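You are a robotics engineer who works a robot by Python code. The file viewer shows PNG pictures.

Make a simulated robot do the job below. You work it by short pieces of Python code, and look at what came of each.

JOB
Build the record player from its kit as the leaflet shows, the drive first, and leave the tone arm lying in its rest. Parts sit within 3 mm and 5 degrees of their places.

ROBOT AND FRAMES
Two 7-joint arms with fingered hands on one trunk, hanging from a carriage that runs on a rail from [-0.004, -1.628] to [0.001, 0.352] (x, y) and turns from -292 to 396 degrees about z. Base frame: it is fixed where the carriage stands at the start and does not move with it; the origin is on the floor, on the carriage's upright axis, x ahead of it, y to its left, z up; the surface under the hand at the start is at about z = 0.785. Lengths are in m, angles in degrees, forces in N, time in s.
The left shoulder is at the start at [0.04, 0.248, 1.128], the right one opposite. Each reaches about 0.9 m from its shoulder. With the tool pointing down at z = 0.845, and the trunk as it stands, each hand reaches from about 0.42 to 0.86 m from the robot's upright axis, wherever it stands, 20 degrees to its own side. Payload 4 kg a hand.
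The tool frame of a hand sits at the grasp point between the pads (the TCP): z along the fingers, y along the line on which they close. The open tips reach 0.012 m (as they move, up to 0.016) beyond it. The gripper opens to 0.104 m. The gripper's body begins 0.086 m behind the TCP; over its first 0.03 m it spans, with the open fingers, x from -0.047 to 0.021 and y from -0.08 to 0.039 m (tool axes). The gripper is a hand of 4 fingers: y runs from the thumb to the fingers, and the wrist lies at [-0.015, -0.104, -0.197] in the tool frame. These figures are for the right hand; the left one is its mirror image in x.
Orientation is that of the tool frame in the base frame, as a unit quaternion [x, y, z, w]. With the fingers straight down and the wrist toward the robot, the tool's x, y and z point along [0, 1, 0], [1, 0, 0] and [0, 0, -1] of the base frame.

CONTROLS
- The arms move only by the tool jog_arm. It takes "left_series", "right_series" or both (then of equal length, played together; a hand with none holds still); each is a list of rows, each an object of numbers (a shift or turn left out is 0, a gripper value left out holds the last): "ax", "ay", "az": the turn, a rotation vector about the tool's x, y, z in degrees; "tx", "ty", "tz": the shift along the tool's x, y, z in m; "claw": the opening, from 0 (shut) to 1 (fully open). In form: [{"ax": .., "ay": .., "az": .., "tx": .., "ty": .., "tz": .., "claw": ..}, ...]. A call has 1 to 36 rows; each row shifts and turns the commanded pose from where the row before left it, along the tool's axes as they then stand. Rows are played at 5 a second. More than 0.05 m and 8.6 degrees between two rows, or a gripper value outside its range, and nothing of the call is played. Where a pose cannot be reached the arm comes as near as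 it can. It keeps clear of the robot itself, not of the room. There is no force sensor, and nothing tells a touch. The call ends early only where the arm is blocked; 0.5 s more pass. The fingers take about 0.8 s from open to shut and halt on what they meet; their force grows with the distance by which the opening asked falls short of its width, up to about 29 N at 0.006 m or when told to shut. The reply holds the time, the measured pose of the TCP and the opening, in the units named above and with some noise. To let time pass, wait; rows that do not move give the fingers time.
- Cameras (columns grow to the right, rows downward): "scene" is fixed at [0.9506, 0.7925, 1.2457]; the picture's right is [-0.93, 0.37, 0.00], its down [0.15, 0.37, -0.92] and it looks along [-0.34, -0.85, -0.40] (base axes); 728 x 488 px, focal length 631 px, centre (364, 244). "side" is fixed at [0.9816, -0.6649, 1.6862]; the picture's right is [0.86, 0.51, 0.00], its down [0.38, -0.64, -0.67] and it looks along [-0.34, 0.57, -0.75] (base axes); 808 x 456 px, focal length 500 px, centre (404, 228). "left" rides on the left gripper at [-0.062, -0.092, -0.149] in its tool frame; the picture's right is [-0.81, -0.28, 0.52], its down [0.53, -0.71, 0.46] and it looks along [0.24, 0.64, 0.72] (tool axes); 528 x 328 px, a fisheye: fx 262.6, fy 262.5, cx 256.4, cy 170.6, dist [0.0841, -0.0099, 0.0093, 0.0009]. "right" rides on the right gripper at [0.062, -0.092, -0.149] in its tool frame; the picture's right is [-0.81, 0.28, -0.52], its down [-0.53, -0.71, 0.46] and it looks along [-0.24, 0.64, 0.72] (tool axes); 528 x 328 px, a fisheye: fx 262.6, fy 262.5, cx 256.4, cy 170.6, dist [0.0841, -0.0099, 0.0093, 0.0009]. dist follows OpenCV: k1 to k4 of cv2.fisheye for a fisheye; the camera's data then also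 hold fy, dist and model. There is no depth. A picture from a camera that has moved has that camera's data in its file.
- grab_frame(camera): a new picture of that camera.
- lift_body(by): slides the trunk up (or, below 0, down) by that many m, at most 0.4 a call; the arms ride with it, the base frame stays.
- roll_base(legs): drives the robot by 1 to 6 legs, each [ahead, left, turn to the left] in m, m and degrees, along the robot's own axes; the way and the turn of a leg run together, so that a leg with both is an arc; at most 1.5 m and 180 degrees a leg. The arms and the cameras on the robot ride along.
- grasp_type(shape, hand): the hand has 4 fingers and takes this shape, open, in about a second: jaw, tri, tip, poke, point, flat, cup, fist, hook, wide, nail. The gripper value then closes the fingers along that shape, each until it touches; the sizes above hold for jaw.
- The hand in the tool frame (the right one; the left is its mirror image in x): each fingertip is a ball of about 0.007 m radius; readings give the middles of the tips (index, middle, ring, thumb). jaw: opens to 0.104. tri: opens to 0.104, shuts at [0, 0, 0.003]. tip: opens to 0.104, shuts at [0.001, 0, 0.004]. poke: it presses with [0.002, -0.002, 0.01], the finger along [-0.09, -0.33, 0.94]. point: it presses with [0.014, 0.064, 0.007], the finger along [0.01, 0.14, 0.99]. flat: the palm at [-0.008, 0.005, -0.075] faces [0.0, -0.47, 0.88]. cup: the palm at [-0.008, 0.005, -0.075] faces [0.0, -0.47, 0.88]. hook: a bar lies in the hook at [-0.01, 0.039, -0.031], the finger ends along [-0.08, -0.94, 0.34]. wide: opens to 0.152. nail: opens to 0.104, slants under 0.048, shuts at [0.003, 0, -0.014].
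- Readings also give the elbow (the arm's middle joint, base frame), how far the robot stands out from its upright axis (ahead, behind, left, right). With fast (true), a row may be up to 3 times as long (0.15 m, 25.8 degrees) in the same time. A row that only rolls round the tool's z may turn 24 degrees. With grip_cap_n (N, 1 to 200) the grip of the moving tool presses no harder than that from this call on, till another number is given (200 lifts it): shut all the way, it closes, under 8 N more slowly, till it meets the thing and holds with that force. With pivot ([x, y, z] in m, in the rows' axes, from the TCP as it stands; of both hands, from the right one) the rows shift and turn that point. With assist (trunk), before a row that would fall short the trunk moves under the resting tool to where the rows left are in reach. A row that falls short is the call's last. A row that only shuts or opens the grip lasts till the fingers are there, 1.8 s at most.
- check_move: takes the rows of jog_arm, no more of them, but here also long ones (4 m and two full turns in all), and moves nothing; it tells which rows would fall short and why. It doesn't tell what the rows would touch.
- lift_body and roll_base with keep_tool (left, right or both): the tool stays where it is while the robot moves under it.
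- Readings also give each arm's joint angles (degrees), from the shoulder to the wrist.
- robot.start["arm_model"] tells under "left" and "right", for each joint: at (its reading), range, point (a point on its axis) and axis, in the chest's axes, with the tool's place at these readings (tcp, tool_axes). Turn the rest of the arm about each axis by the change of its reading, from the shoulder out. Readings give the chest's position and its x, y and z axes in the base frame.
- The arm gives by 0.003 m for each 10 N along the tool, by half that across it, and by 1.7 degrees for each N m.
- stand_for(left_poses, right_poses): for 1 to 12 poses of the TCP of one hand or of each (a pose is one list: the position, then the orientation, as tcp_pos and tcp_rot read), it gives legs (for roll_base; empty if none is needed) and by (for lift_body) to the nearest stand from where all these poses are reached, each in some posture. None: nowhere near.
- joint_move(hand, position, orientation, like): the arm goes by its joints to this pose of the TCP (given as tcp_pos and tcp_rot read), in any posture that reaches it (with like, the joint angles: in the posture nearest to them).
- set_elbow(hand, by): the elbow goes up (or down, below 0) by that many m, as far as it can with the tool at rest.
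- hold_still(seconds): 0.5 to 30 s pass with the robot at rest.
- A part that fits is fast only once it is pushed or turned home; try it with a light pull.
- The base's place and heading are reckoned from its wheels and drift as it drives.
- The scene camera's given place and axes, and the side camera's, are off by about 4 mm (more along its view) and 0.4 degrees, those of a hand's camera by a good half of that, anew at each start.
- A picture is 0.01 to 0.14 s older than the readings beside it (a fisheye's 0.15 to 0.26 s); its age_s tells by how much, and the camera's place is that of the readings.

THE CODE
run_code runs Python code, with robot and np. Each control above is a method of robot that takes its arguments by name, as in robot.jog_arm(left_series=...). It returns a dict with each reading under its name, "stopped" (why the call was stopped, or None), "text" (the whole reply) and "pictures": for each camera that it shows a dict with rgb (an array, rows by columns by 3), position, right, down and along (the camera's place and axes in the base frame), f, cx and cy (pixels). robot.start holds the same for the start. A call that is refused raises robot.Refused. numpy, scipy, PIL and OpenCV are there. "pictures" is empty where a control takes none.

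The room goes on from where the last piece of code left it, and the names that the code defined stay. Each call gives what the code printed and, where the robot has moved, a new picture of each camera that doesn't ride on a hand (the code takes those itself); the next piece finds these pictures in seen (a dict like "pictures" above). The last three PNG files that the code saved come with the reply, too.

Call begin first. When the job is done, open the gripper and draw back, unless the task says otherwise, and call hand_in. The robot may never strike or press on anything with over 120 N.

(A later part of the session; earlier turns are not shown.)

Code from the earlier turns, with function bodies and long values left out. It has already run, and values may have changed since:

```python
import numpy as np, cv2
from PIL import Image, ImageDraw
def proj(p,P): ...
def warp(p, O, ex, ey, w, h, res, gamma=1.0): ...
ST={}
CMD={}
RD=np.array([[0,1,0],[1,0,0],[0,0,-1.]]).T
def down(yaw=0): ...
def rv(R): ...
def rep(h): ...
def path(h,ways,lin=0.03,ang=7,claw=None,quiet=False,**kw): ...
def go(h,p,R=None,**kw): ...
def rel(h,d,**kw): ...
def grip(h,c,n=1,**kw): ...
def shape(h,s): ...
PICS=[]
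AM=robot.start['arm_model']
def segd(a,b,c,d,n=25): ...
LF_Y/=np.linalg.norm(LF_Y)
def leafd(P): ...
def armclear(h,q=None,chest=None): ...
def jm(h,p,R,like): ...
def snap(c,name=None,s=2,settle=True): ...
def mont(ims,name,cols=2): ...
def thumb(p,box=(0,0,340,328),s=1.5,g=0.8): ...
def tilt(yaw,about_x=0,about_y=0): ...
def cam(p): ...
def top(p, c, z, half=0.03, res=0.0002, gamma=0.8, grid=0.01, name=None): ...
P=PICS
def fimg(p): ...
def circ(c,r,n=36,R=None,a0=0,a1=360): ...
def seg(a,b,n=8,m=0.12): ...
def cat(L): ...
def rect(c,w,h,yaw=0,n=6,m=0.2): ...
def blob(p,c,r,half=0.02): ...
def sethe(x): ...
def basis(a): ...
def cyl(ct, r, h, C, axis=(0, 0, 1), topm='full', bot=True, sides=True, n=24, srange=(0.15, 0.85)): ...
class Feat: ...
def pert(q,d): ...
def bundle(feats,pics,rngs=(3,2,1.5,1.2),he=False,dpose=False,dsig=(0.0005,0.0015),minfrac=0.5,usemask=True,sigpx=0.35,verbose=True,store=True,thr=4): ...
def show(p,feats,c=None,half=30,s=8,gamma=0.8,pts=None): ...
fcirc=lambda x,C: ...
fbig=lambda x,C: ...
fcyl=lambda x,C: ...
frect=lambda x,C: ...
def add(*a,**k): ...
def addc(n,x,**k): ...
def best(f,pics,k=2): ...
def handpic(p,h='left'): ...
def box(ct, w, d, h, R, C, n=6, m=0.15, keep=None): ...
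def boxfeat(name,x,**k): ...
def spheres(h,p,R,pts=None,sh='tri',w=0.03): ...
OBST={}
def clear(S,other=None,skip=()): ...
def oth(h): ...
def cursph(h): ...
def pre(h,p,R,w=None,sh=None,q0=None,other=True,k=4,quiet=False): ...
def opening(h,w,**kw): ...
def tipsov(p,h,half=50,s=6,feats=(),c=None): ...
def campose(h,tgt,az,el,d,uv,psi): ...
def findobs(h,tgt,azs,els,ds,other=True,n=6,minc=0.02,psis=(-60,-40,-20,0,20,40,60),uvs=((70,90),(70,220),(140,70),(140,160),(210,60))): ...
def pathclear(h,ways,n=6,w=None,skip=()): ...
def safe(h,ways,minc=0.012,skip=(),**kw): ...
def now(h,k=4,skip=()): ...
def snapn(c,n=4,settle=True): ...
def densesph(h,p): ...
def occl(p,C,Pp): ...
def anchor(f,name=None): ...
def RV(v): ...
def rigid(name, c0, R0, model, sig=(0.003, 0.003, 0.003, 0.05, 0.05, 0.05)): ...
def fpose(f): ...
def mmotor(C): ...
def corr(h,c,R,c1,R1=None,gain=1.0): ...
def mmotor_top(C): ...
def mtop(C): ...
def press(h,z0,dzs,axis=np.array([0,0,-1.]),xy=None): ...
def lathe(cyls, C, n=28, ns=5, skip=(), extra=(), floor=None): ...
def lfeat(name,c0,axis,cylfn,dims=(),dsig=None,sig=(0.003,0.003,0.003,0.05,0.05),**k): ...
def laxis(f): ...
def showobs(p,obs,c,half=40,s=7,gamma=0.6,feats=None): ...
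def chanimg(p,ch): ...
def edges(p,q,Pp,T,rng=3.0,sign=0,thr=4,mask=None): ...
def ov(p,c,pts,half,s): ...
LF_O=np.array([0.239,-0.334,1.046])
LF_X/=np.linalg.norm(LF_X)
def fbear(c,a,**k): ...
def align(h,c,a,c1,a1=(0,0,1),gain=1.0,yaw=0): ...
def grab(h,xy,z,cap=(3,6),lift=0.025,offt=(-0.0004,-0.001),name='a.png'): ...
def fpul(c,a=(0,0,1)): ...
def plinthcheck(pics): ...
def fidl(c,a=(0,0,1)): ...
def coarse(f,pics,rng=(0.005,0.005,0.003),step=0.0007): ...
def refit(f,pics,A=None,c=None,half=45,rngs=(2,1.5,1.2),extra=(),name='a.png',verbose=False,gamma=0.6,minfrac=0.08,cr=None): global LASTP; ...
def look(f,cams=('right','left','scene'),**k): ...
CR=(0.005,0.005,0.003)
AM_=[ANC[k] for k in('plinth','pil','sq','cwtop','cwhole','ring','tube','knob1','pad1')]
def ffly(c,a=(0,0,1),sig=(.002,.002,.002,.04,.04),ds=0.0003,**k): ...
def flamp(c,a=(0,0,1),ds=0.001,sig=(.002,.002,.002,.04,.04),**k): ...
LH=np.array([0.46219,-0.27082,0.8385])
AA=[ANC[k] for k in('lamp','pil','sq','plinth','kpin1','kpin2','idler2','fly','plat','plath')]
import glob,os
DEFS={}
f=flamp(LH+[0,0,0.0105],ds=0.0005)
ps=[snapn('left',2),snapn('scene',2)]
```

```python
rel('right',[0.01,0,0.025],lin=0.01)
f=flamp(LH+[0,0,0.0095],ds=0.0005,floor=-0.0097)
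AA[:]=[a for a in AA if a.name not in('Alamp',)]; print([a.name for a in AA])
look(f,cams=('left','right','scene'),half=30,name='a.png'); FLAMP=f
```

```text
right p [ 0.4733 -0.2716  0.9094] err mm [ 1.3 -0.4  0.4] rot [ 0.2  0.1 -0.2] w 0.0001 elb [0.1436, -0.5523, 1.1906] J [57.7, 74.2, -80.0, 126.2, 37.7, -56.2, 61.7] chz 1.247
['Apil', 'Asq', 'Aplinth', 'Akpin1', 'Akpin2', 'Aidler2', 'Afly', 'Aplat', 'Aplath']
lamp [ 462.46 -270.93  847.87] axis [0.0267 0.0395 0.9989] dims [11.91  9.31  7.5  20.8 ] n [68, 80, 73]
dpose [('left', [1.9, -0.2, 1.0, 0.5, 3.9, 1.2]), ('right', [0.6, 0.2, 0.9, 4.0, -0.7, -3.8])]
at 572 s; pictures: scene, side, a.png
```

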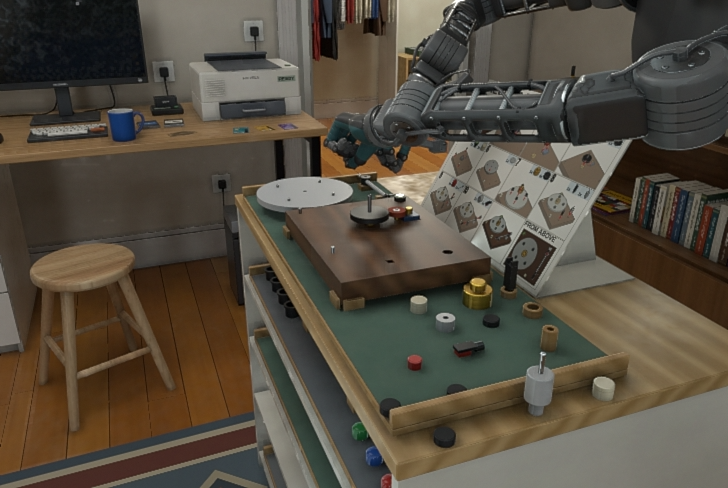

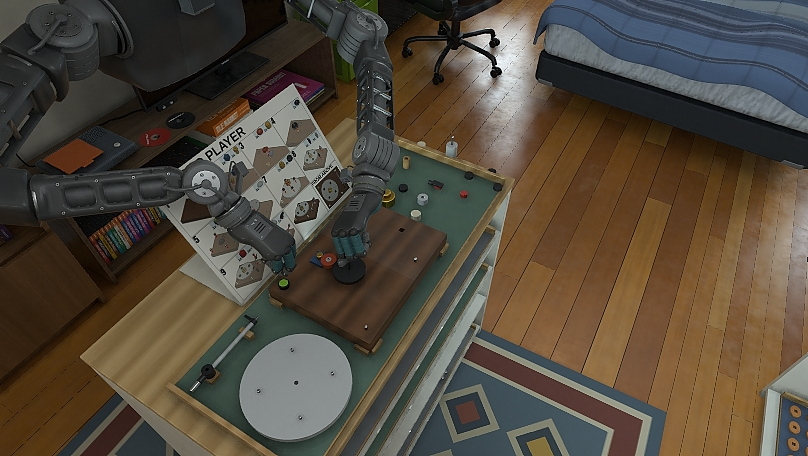

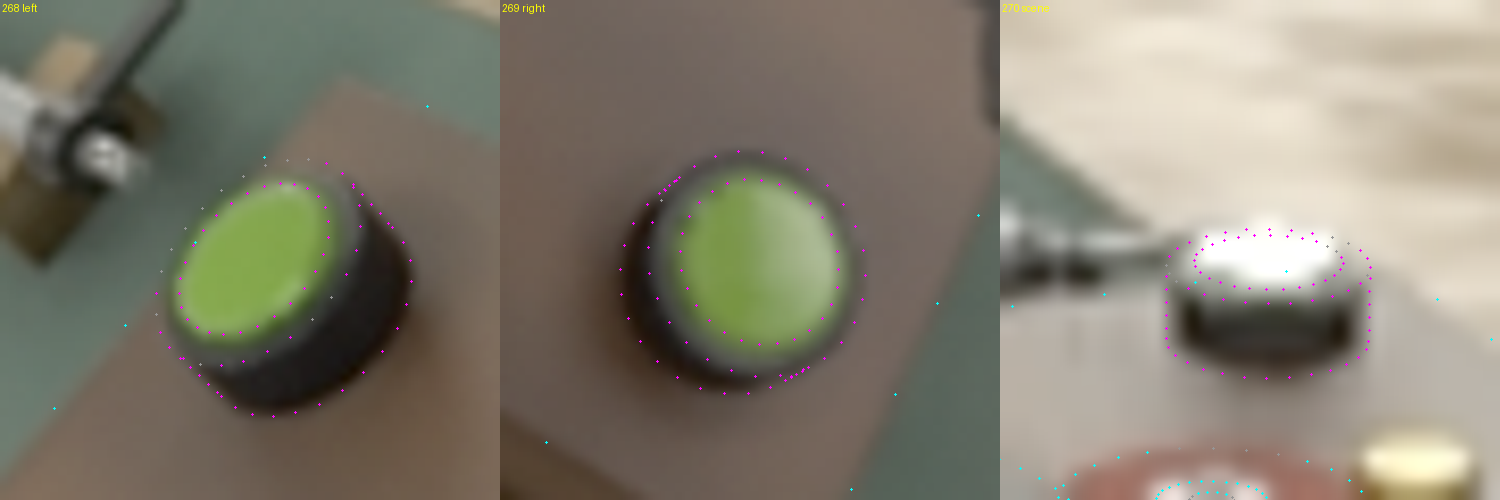

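```python
OBST['lamp']=(0.4623,-0.2709,0.012,0.83,0.85)
print(sorted(glob.glob('*.png')))
print(LF_O,LF_X,LF_Y)
# choose best pictures of the leaflet for some panel
def best(X,n=4,cams=('left','right'),ids=None,nrm=None):
    L=[]
    for p in PICS:
        if p['cam'] not in cams: continue
        if ids is not None and p['id'] not in ids: continue
        q=cam(p); uv=proj(q,np.array(X,float)); H,W=p['rgb'].shape[:2]; d=np.array(X)-q['position']
        if d@q['along']>0 and 20<uv[0]<W-20 and 20<uv[1]<H-20:
            if 'cmd' in p and 'st' in p:
                try:
                    if occl(p,q['position'],np.array([X],float))[0]: continue
                except Exception as e: pass
            L.append((np.linalg.norm(d)/(1 if nrm is None else max(0.05,abs(d@nrm)/np.linalg.norm(d))),p['id']))
    return sorted(L)[:n]
print(type(PICS),type(P))
N=np.cross(LF_X,LF_Y)
for u in (0.05,0.16,0.26,0.37):
    for v in (0.04,0.13,0.22):
        print(u,v,[(round(a,3),b) for a,b in best(LF_O+u*LF_X+v*LF_Y,4,nrm=N)])
```

```text
['a.png', 'b.png', 'c.png', 'leaf.png', 'left.png', 'right.png']
[ 0.239 -0.334  1.046] [0.004 1.    0.   ] [ 0.4997  0.     -0.8662]
<class 'list'> <class 'list'>
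Traceback (most recent call last):
  File "code103", line 22, in <module>
    print(u,v,[(round(a,3),b) for a,b in best(LF_O+u*LF_X+v*LF_Y,4,nrm=N)])
                                         ~~~~^^^^^^^^^^^^^^^^^^^^^^^^^^^^
  File "code103", line 10, in best
    q=cam(p); uv=proj(q,np.array(X,float)); H,W=p['rgb'].shape[:2]; d=np.array(X)-q['position']
KeyError: 'cmd'
at 572 s; pictures: none, as the robot has not moved
```

```python
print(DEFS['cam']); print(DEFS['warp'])
def best(X,n=4,cams=('left','right'),ids=None,nrm=None):
    L=[]
    for p in PICS:
        if p['cam'] not in cams: continue
        if ids is not None and p['id'] not in ids: continue
        q=cam(p) if 'cmd' in p else p; uv=proj(q,np.array(X,float)); H,W=p['rgb'].shape[:2]; d=np.array(X)-q['position']
        if d@q['along']>0 and 20<uv[0]<W-20 and 20<uv[1]<H-20:
            if 'cmd' in p and 'st' in p:
                try:
                    if occl(p,q['position'],np.array([X],float))[0]: continue
                except Exception as e: pass
            L.append((np.linalg.norm(d)/(1 if nrm is None else max(0.05,abs(d@nrm)/np.linalg.norm(d))),p['id']))
    return sorted(L)[:n]
for u in (0.05,0.16,0.26,0.37):
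    for v in (0.09,0.17,0.25):
        print(u,v,[(round(a,3),b) for a,b in best(LF_O+u*LF_X+v*LF_Y,4,nrm=N)])
for k in('knob1','knob2'):
    print(k,best([OBST[k][0],OBST[k][1],OBST[k][4]],6))
```

```text
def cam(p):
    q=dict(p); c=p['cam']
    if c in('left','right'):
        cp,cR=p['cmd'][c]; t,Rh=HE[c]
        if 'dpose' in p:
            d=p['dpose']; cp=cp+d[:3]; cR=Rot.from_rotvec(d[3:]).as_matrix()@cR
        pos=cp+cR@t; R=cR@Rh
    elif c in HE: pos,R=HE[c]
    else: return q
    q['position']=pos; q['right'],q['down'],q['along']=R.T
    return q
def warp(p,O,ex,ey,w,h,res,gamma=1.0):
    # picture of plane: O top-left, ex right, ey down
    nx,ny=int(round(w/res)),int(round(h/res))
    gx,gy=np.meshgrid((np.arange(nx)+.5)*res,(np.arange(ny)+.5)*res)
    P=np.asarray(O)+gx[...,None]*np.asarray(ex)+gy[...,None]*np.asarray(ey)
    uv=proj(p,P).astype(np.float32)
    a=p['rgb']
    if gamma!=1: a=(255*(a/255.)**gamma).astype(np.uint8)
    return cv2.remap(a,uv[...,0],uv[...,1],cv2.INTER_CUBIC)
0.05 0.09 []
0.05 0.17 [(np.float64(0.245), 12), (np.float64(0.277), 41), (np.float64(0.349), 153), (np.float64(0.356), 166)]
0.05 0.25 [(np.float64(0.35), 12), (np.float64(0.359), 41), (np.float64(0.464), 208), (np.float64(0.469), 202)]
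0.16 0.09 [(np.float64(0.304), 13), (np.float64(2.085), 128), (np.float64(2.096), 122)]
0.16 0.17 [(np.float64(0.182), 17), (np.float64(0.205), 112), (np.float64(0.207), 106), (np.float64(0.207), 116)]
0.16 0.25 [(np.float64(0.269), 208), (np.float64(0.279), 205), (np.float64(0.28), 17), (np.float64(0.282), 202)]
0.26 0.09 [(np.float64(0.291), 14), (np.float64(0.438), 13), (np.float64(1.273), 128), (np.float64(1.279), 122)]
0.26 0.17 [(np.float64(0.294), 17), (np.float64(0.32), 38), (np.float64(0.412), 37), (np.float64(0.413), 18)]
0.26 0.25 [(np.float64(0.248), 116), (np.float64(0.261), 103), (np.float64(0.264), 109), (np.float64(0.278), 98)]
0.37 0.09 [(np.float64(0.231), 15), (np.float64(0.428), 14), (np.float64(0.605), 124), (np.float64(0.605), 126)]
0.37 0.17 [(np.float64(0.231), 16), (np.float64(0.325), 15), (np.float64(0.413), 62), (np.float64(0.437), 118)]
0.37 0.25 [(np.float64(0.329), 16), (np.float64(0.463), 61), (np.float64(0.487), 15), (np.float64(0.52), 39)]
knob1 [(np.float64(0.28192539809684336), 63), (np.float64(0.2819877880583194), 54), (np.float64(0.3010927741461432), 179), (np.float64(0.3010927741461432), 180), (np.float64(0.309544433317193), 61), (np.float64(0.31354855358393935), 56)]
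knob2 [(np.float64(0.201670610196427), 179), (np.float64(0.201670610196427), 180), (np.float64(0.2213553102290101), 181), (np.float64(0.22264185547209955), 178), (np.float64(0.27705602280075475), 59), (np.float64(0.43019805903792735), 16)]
at 572 s; pictures: none, as the robot has not moved
```

```python
def pic(i): 
    return [p for p in PICS if p['id']==i][0]
def qq(p): return cam(p) if 'cmd' in p else p
def leafv(i,u0,u1,v0,v1,res=0.0003,gamma=0.8):
    im=Image.fromarray(warp(qq(pic(i)),LF_O+u0*LF_X+v0*LF_Y,LF_X,LF_Y,u1-u0,v1-v0,res,gamma)); ImageDraw.Draw(im).text((2,2),str(i),fill=(255,0,0)); return im
mont([leafv(12,0,0.21,0.11,0.3),leafv(17,0.06,0.27,0.11,0.3)],'a.png',2)
mont([leafv(116,0.13,0.34,0.11,0.3),leafv(16,0.215,0.425,0.11,0.3)],'b.png',2)
mont([show(pic(i),[],c=[OBST[k][0],OBST[k][1],OBST[k][4]-0.008],half=24,s=8) for k,I in(('knob1',(63,54,179,61)),('knob2',(179,181,178,59))) for i in I],'c.png',4)
```

```text
at 572 s; pictures: a.png, b.png, c.png
```

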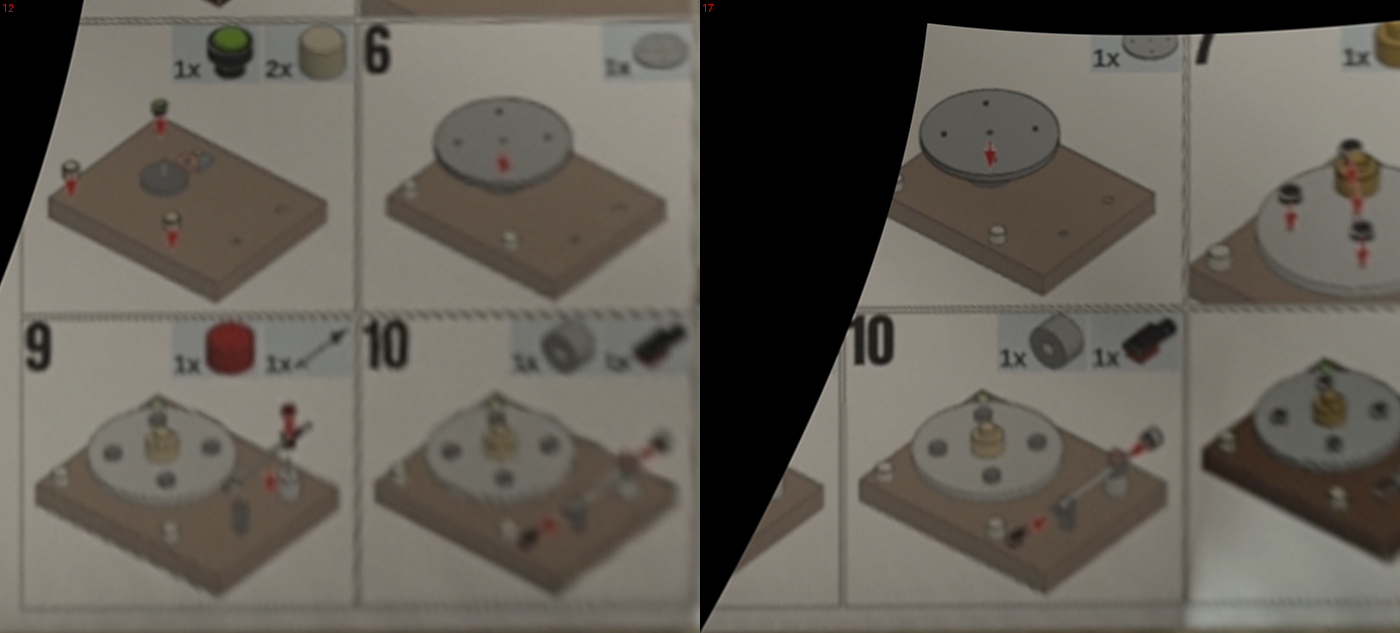

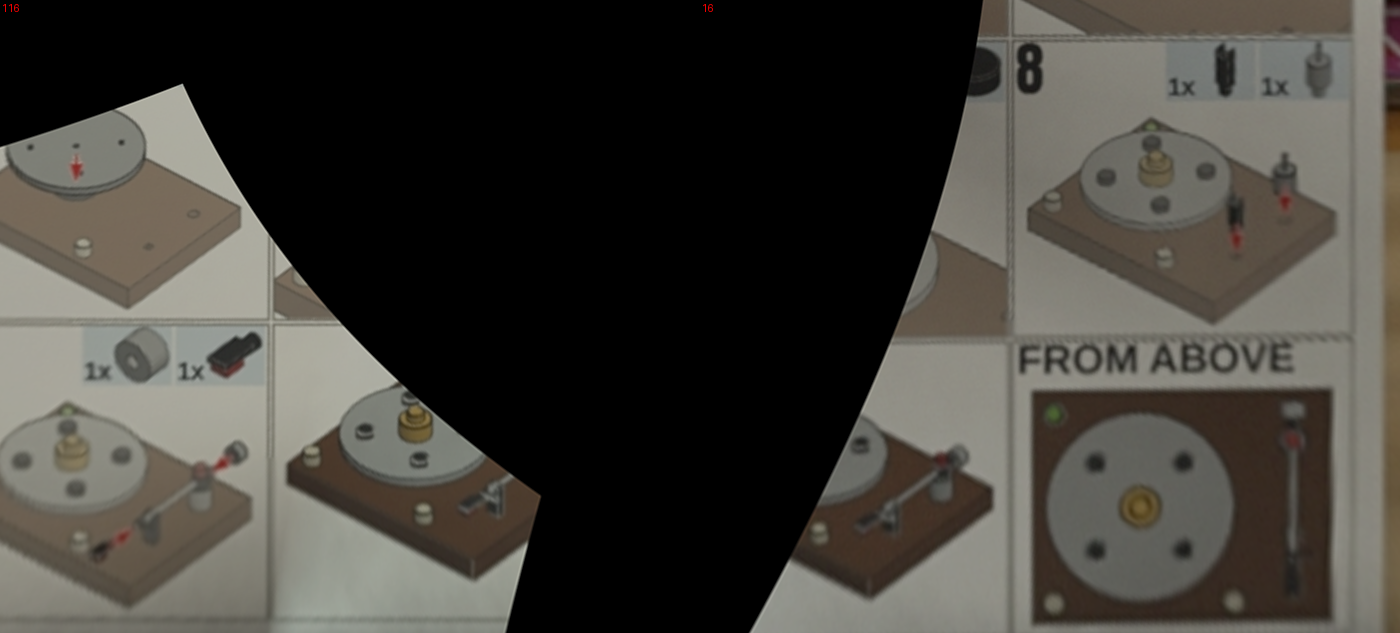

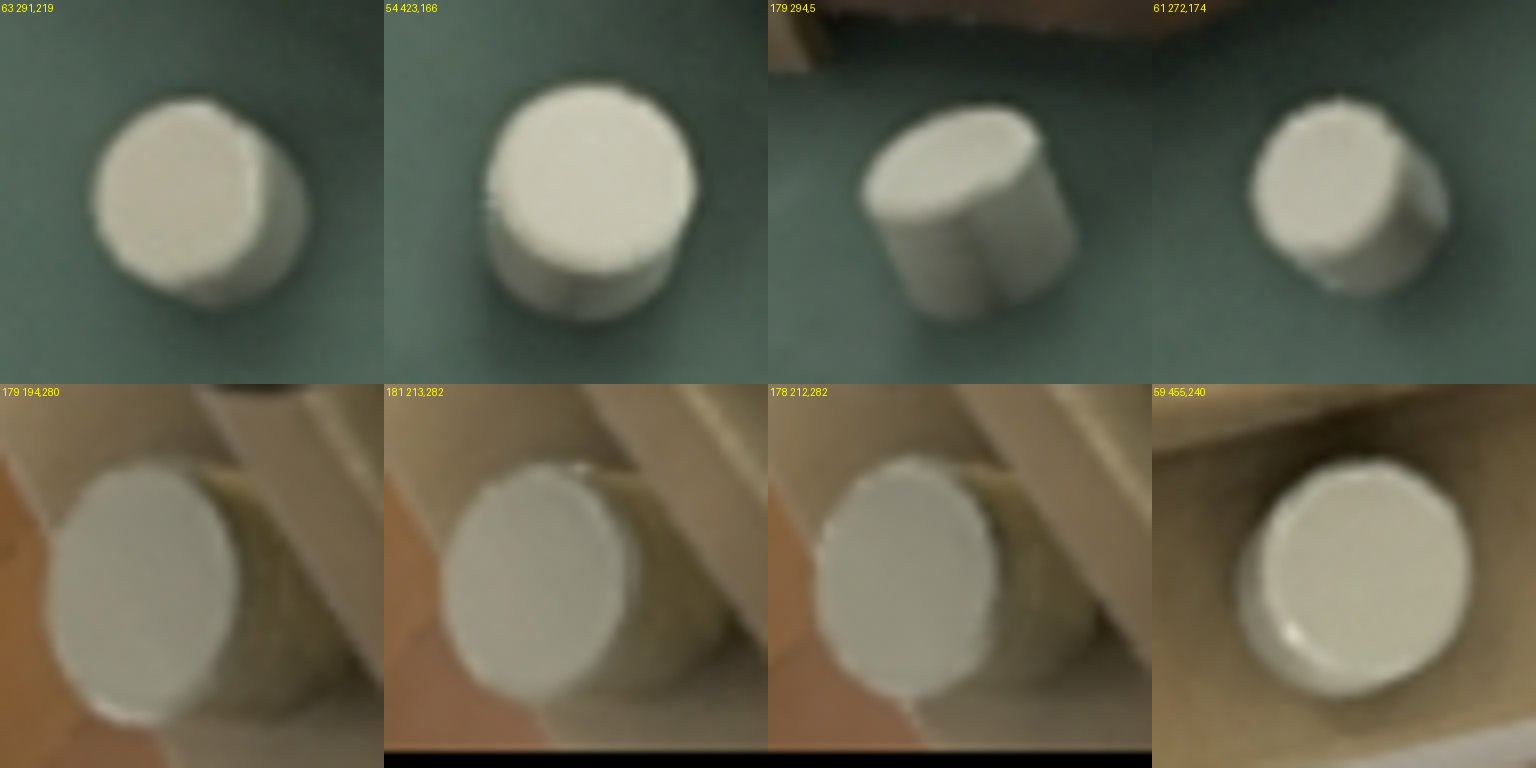

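```python
pL,RL=CMD['left']; print(pL,rv(RL@RD.T))
safe('left',[(pL+[0,0.12,0.04],None),(pL+[-0.02,0.30,0.07],None),(np.array([0.58,0.30,1.02]),None)],lin=0.03)
K1=np.array([0.5833,0.0679,0.810]); KP2=np.array([0.6641,-0.2714,0.8493]); KP1=np.array([0.6650,-0.0794,0.8493])
for yaw in(0,15,30,45):
    pre('right',K1,down(yaw),w=0.034,k=6)
for yaw in(-15,0,15,30,45):
    pre('right',KP2+[0,0,0.004],down(yaw),w=0.02,k=6)
```

```text
[ 0.6124 -0.2134  0.9321] [  0.4895 -38.4295 -84.2956]
path left ikerr 0.0000 [  53.   67.  -57.   86.  140.  -57. -103.] flypin 59, other 78, fly 84, bearing 97
left p [0.5807 0.2999 1.0215] err mm [ 0.7 -0.1  1.5] rot [-0.1  0.1  0.1] w 0.0959 elb [0.1703, 0.5355, 1.171] J [52.8, 66.9, -56.9, 85.8, 139.3, -57.4, -102.7] chz 1.2471
pre right [ 59.   6. -86.  72.  24. -69.  77.] err 0.0000 0.0 | mat 3, knob1 4, leaf 5, plinth 6, table 13, clamp 24
pre right [ 59.  10. -87.  74.  29. -59.  63.] err 0.0000 0.0 | mat 3, knob1 4, plinth 7, leaf 8, table 13, clamp 28
pre right [ 61.  13. -88.  74.  38. -49.  45.] err 0.0000 0.0 | mat 3, knob1 4, plinth 9, table 13, leaf 15, cw 27
pre right [ 62.  14. -88.  72.  52. -42.  22.] err 0.0000 0.0 | mat 3, knob1 4, plinth 4, table 13, leaf 20, cw 20
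pre right [ 62.  43. -79.  81.  37. -59.  66.] err 0.0000 0.0 | plinth 3, kpin2 6, mat 46, platter 47, table 56, leaf 64
pre right [ 63.  45. -80.  80.  45. -49.  48.] err 0.0000 0.0 | plinth 3, kpin2 6, mat 46, platter 49, table 56, fly 72
pre right [ 63.  46. -79.  77.  59. -42.  24.] err 0.0000 0.0 | plinth 3, kpin2 6, platter 45, mat 46, table 56, leaf 79
pre right [ 59.  45. -71.  72.  75. -43.  -7.] err 0.0000 0.0 | plinth 3, kpin2 6, platter 42, mat 46, table 56, leaf 67
pre right [ 55.  41. -61.  65.  85. -51. -35.] err 0.0000 0.0 | plinth 3, kpin2 6, platter 39, leaf 45, mat 46, table 56
at 577 s; pictures: scene, side
```

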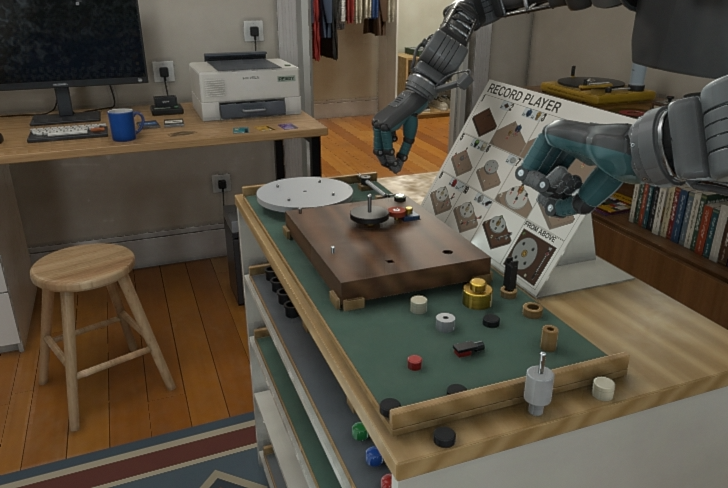

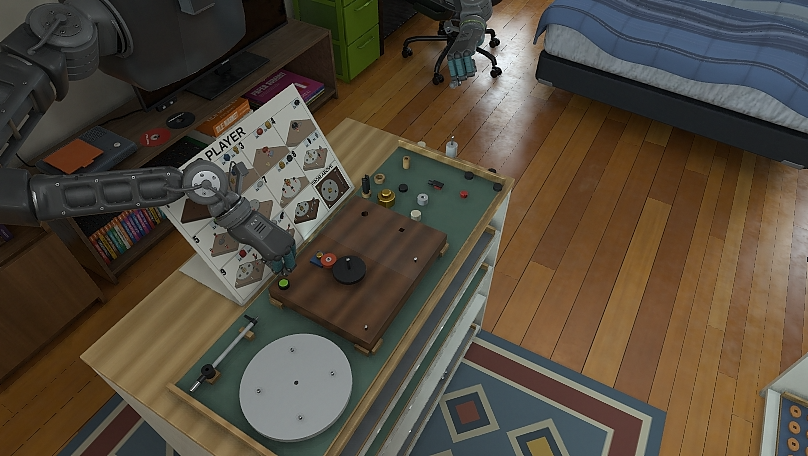

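```python
q0=[60,20,-80,70,30,-55,-50]
print(ST['left_joint angles'], AM['left']['range'])
s,c=pre('left',K1,down(-15),w=0.034,k=6,sh='tri',other=False)
for yaw in(0,-15,-30,-45,-60):
    s1,c=pre('left',KP2+[0,0,0.004],down(yaw),w=0.02,k=6,sh='tri',other=False,q0=s[0])
    s1,c=pre('left',KP2+[0,0,0.024],down(yaw),w=0.02,k=6,sh='tri',other=False,q0=s[0])
```

```text
[52.8, 66.9, -56.9, 85.8, 139.3, -57.4, -102.7] [[-66.0, 170.0], [-23.0, 147.0], [-147.0, 147.0], [2.0, 144.0], [-164.0, 164.0], [-115.0, 115.0], [-172.0, 172.0]]
pre left [  94.   22. -144.   87.  161.   16.  -28.] err 0.0121 19.1 | mat 3, knob1 4, plinth 13, table 13, clamp 24, cw 28
pre left [ 66. -20. -90.  36.  30. -47.  77.] err 0.0506 14.8 | plinth 3, kpin2 6, leaf 45, mat 46, platter 49, table 56
pre left [ 69. -20. -90.  37.  33. -49.  76.] err 0.0472 14.3 | kpin2 17, plinth 23, leaf 55, platter 58, mat 66, table 76
pre left [ 67. -20. -90.  34.  36. -40.  60.] err 0.0446 12.1 | plinth 3, kpin2 6, mat 46, leaf 47, platter 47, table 56
pre left [ 69. -20. -90.  35.  38. -42.  60.] err 0.0409 11.6 | kpin2 17, plinth 23, platter 56, leaf 57, mat 66, fly 73
pre left [ 67. -20. -90.  32.  46. -33.  40.] err 0.0411 10.6 | plinth 3, kpin2 6, platter 43, mat 46, leaf 49, table 56
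pre left [ 69. -20. -90.  32.  49. -35.  39.] err 0.0373 10.1 | kpin2 17, plinth 23, platter 52, leaf 59, mat 66, fly 70
pre left [ 68. -20. -90.  29.  63. -29.  14.] err 0.0409 10.4 | plinth 3, kpin2 6, platter 39, mat 46, leaf 52, table 56
pre left [ 70. -20. -90.  30.  65. -31.  13.] err 0.0369 9.9 | kpin2 17, plinth 23, platter 49, leaf 61, mat 66, fly 69
pre left [ 68. -20. -90.  26.  82. -28. -15.] err 0.0440 11.6 | plinth 3, kpin2 6, platter 36, mat 46, leaf 55, table 56
pre left [ 70. -20. -90.  27.  83. -30. -15.] err 0.0401 11.0 | kpin2 17, plinth 23, platter 47, leaf 63, mat 66, fly 71
at 577 s; pictures: none, as the robot has not moved
```

```python
W=[(np.array([0.60,0.22,0.98]),down(-60)),(np.array([0.59,0.12,0.93]),down(-20))]
if pathclear('left',W,n=12)>0.02:
    path('left',W,lin=0.03,ang=7)
    shape('left','tri'); opening('left',0.06); opening('left',0.04)
    pre('left',K1,down(-20),w=0.034,k=6); pre('left',KP1+[0,0,0.004],down(-20),w=0.02,k=6,other=False)
```

```text
path left ikerr 0.0000 [ 70.  43. -83. 101.  49. -57.  46.] plinth 128, cw 128, knob1 130, clamp 135
left p [0.5901 0.1191 0.9302] err mm [ 0.1 -0.9  0.2] rot [-0.1  0.2  0.2] w 0.0959 elb [0.2851, 0.4467, 1.1699] J [71.9, 43.1, -85.9, 100.4, 49.6, -56.4, 46.9] chz 1.2493
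left tri 0.094 [[-0.0092, 0.0529, 0.0034], [0.0088, 0.0504, 0.0039], [0.0244, -0.0072, -0.055], [-0.0026, -0.0522, 0.0044]] None
left width 0.0622 tips [[-0.009, 0.0382, 0.0038], [0.0089, 0.0371, 0.0037], [0.0244, -0.0072, -0.055], [0.0, -0.038, 0.0031]] None
left width 0.0413 tips [[-0.0083, 0.0287, 0.0045], [0.0087, 0.0269, 0.0044], [0.0244, -0.0072, -0.055], [0.0004, -0.0281, 0.003]] None
pre left [ 62.  32. -90.  89.  35. -49.  55.] err 0.0000 0.0 | mat 3, knob1 4, plinth 9, table 13, clamp 25, cw 29
pre left [ 69.   2. -89.  53.  46. -49.  45.] err 0.0000 0.0 | plinth 3, kpin1 6, mat 46, table 56, fly 87, flypin 108
at 584 s; pictures: scene, side
```

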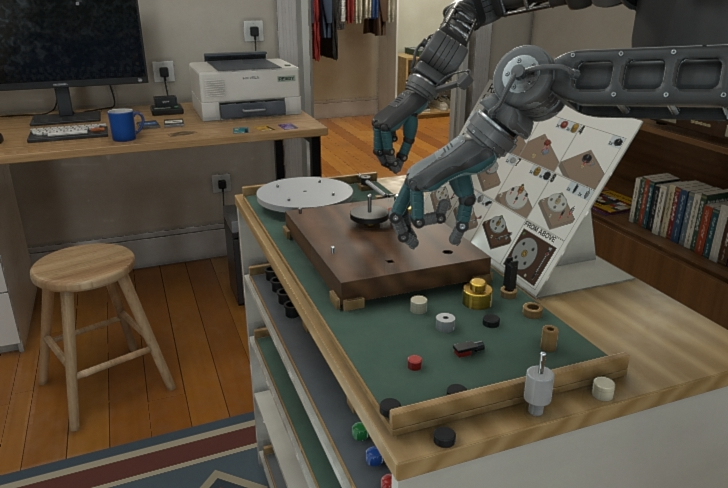

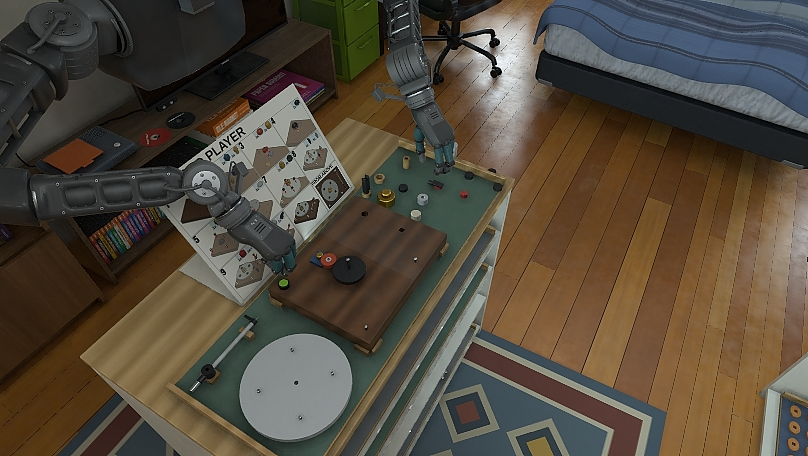

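```python
opening('left',0.034)
safe('left',[(np.array([0.5833,0.0679,0.87]),down(-8)),(np.array([0.5833,0.0679,0.835]),None,0.012)],minc=0.005)
def fknob(c,a=(0,0,1),ds=0.0003,sig=(.002,.002,.002,.04,.04),name='knob',**k):
    return lfeat(name,c,a,lambda d:[(d[0],-d[1],0)],dims=KNOBD,dsig=[ds]*2,sig=sig,**k)
KNOBD=[0.012,0.017]
f=fknob([0.5833,0.0679,0.8125],ds=0.0006,sig=(.002,.002,.0003,.001,.001))
print([a.name for a in AM_])
AM_[:]=[a for a in AM_ if 'knob1' not in a.name]
look(f,cams=('left','scene'),A=AM_,half=40)
```

```text
left width 0.0358 tips [[-0.0087, 0.024, 0.0039], [0.0086, 0.0255, 0.0044], [0.0244, -0.0072, -0.055], [-0.0003, -0.0253, 0.0032]] None
path left ikerr 0.0000 [ 63.  31. -89.  92.  31. -60.  68.] knob1 15, plinth 19, mat 28, clamp 29
left p [0.5824 0.0661 0.835 ] err mm [-0.9 -1.8  0. ] rot [-0.4  0.4  0.1] w 0.0358 elb [0.3041, 0.3879, 1.1174] J [63.4, 30.9, -89.1, 91.6, 32.1, -60.0, 68.2] chz 1.2492
['Aplinth', 'Apil', 'Asq', 'Acwtop', 'Acwhole', 'Aring', 'Atube', 'Aknob1', 'Apad1']
knob [583.47  67.95 812.11] axis [-0.     -0.0001  1.    ] dims [12.08 16.84] n [39, 53]
dpose [('left', [0.2, -0.1, 1.3, -1.1, 2.6, 5.4])]
at 587 s; pictures: scene, side, a.png
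```

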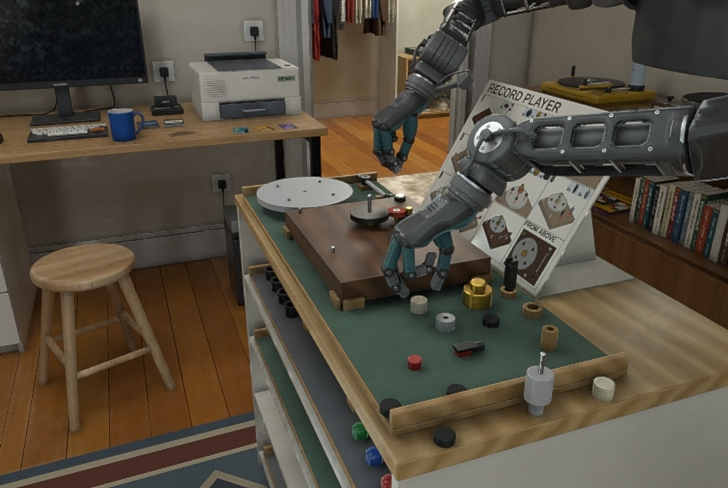

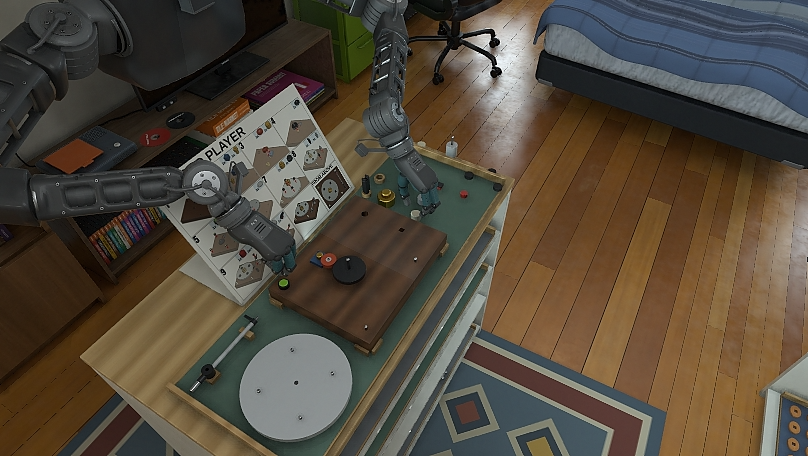

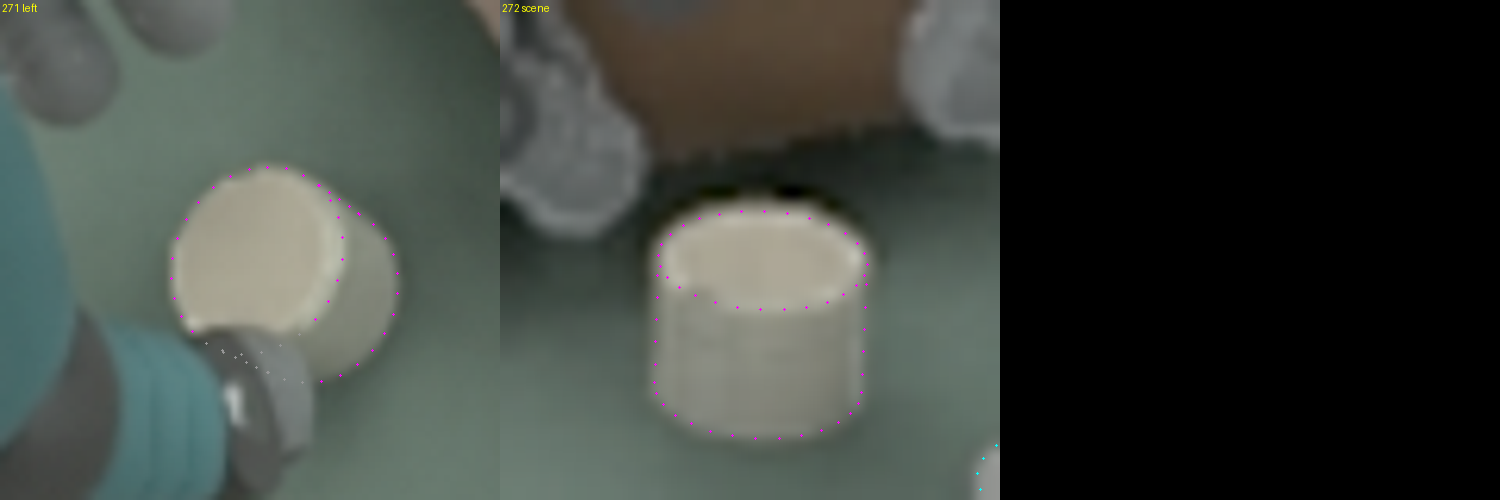

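```python
KNOBD=[0.0121,0.0168]
del OBST['knob1']
grab('left',(0.5833,0.0680),0.8092,cap=(3,8),lift=0.03,offt=(0.0003,-0.0008))
```

```text
left p [0.5846 0.0666 0.8115] err mm [ 0.5 -1.   2.3] rot [-0.4  0.4  0.1] w 0.0358 elb [0.3001, 0.3848, 1.1068] J [62.4, 29.6, -90.8, 88.7, 30.6, -57.3, 69.4] chz 1.248
left width 0.0171 tips [[-0.0091, 0.0141, 0.0045], [0.0096, 0.0155, 0.0044], [0.0244, -0.006, -0.0599], [-0.0007, -0.0197, 0.0033]] None
left width 0.0157 tips [[-0.0082, 0.0125, 0.0035], [0.0082, 0.014, 0.0038], [0.0249, -0.0041, -0.0639], [0.0001, -0.0187, 0.003]] None
left p [0.5854 0.0672 0.8412] err mm [ 1.3 -0.4  2. ] rot [-0.4  0.4  0.1] w 0.0157 elb [0.3027, 0.3884, 1.1209] J [64.2, 31.1, -89.2, 92.1, 32.8, -60.4, 68.1] chz 1.248
0.0157 [[-0.009, 0.0126, 0.0043], [0.0086, 0.0143, 0.0039], [0.0251, -0.0042, -0.0648], [0.0001, -0.0187, 0.003]]
at 594 s; pictures: scene, side, a.png
```

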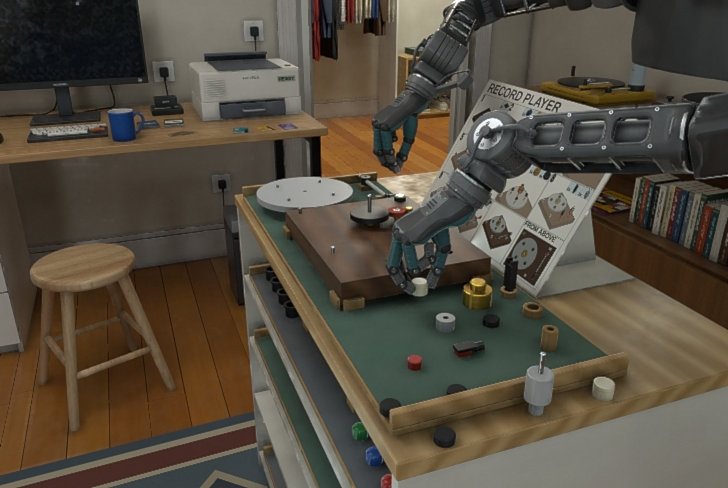

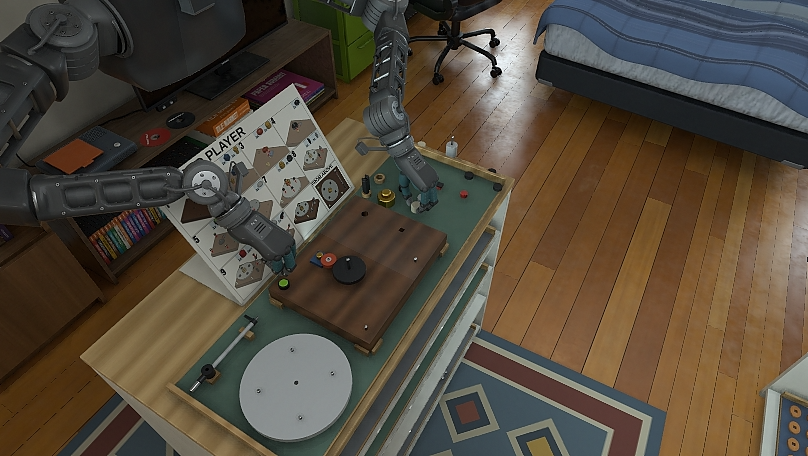

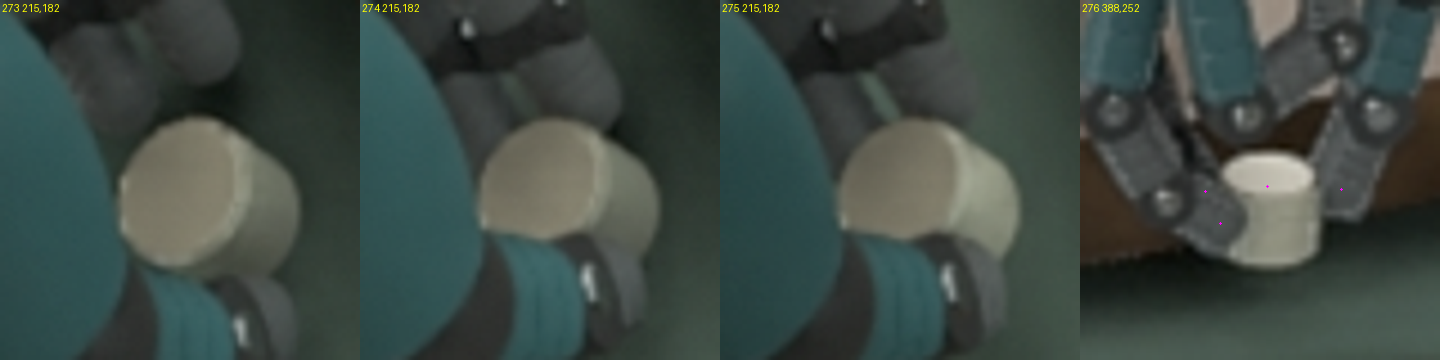

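```python
path('left',[(np.r_[CMD['left'][0][:2],0.885],None,0.01)])
safe('left',[(np.array([0.6655,-0.0796,0.885]),down(-20))],lin=0.012,ang=3)
rel('left',[0,0,-0.012],lin=0.005)
safe('right',[(np.array([0.52,-0.33,0.96]),None)])
shape('right','fist')
O=findobs('right',KP1+[0,0,0.005],(-80,-100,-120),(14,20,28),(0.17,0.2,0.23),psis=(-60,-45,-30,-15),n=6)
```

```text
left p [0.5848 0.0659 0.887 ] err mm [ 0.7 -1.7  2. ] rot [-0.4  0.4  0.1] w 0.0157 elb [0.3103, 0.3999, 1.1399] J [68.1, 32.7, -87.9, 96.4, 37.0, -64.4, 67.0] chz 1.2483
path left ikerr 0.0000 [ 71.   3. -87.  57.  47. -52.  45.] kpin1 25, plinth 35, mat 78, clamp 83
left p [ 0.6668 -0.0812  0.8876] err mm [ 1.3 -1.6  2.6] rot [-0.1  0.2  0.5] w 0.0162 elb [0.3477, 0.2306, 1.1439] J [70.4, 2.8, -85.7, 56.5, 46.7, -53.0, 44.8] chz 1.2506
left p [ 0.6668 -0.0793  0.8737] err mm [1.3 0.3 0.7] rot [-0.2  0.1  0. ] w 0.0175 elb [0.3468, 0.2293, 1.1384] J [69.4, 2.4, -85.9, 55.2, 46.3, -51.5, 44.1] chz 1.2506
path right ikerr 0.0000 [ 64.  77. -76. 118.  53. -54.  46.] lamp 57, leaf 67, plinth 68, motor 85
right p [ 0.5205 -0.3302  0.962 ] err mm [ 0.5 -0.2  2. ] rot [ 0.4 -0.1 -0.2] w 0.0001 elb [0.134, -0.5549, 1.212] J [63.1, 77.0, -75.4, 117.7, 53.7, -53.7, 45.8] chz 1.2506
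right fist 0.0001 [[0.0059, -0.0062, -0.0539], [-0.0089, -0.0078, -0.0518], [-0.0246, -0.0105, -0.0583], [0.0209, 0.021, -0.0188]] None
0 (-120, 28, 0.23, (140, 70), -30) [ 0.7217 -0.2143  0.8818] [ 50.  38. -59.  68.  88. -26. -55.] leaf 29, plinth 52, kpin2 53
1 (-120, 28, 0.23, (140, 70), -45) [ 0.7293 -0.202   0.909 ] [ 50.  39. -58.  72.  89. -23. -69.] leaf 31, other 54, plinth 75
at 603 s; pictures: scene, side
```

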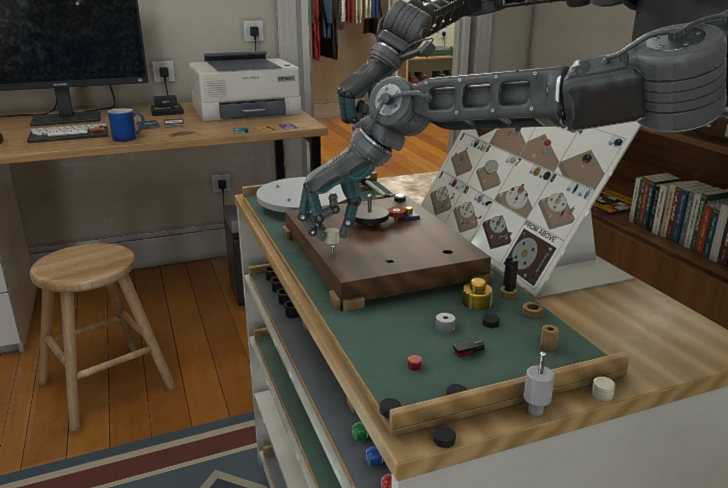

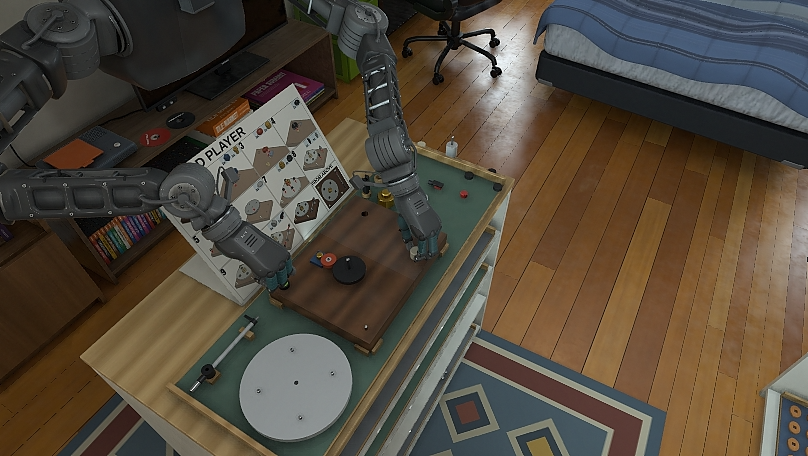

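```python
O=findobs('right',KP1+[0,0,0.005],(-105,-115,-125,-135),(20,26,32),(0.18,0.21,0.24),psis=(-60,-45,-30,-15),n=8,uvs=((70,90),(100,160),(140,70),(140,160),(210,60),(210,130)))
```

```text
0 (-135, 32, 0.18, (70, 90), -30) [ 0.7179 -0.2132  0.8682] [ 51.  40. -70.  78.  12. -25.  47.] flypin 36, leaf 36, plinth 40
1 (-135, 32, 0.21, (70, 90), -30) [ 0.6999 -0.2312  0.8841] [ 51.  46. -70.  85.  13. -26.  47.] kpin2 53, plinth 53, leaf 57
2 (-105, 32, 0.21, (140, 70), -15) [ 0.7474 -0.1895  0.8523] [ 59.  17. -46.  31.  93. -50. -78.] leaf 25, plinth 42, other 55
3 (-135, 26, 0.21, (70, 90), -30) [ 0.698  -0.2331  0.8753] [ 40.  44. -59.  84.   5. -21.  49.] leaf 34, kpin2 41, plinth 43
4 (-135, 32, 0.21, (140, 70), -30) [ 0.6983 -0.2108  0.8773] [ 64.  44. -86.  81.  36. -24.  21.] plinth 45, other 52, kpin2 60
5 (-125, 32, 0.21, (140, 70), -30) [ 0.7206 -0.203   0.8773] [ 64.  40. -84.  71.  73. -18. -24.] plinth 48, other 49, kpin2 60
6 (-135, 32, 0.18, (70, 90), -45) [ 0.7312 -0.2004  0.8977] [ 50.  40. -68.  79.   4. -21.  39.] leaf 32, flypin 35, other 46
7 (-125, 32, 0.18, (140, 70), -30) [ 0.7352 -0.1822  0.8614] [ 63.  35. -82.  64.  75. -18. -27.] other 34, plinth 39, flypin 40
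at 603 s; pictures: none, as the robot has not moved
```

```python
p,R=O[1]
safe('right',[(p+[-0.03,-0.04,0.06],R),(p,R,0.02)],minc=0.02)
KB=0.0139
def kpred(h): return CMD[h][0]+[0,0,KNOBD[1]-KB]
f=fknob(kpred('left'))
look(f,cams=('left','right','scene'),half=40,cr=CR); print('bottom-pin',(f.x[:3]-laxis(f)*KNOBD[1]-KP1)*1000)
print([(a.name,np.round(a.x*1000,2)) for a in AA if 'kpin' in a.name])
```

```text
path right ikerr 0.0000 [ 53.  46. -73.  85.  12. -26.  50.] kpin2 53, plinth 53, flypin 59, other 59
right p [ 0.7006 -0.2304  0.8832] err mm [ 0.7  0.8 -0.9] rot [ 0.  -0.1  0. ] w 0.0001 elb [0.2437, -0.4638, 1.1107] J [54.1, 46.7, -74.9, 84.6, 11.3, -25.6, 51.8] chz 1.2493
coarse [0.  0.  0.7]
knob [665.93 -79.78 876.56] axis [-0.005  -0.0384  0.9992] dims [11.92 17.19] n [32, 33, 40]
dpose [('left', [1.2, 0.1, 2.3, -2.7, 2.3, -1.5]), ('right', [0.9, 0.0, -0.2, 2.4, -2.6, -0.5])]
bottom-pin [ 1.012   0.2677 10.4747]
[('Akpin1', array([664.98, -79.4 , 849.27,   2.33,  10.6 ])), ('Akpin2', array([ 664.1 , -271.37,  849.29,    2.53,   10.38]))]
at 606 s; pictures: scene, side, a.png
```

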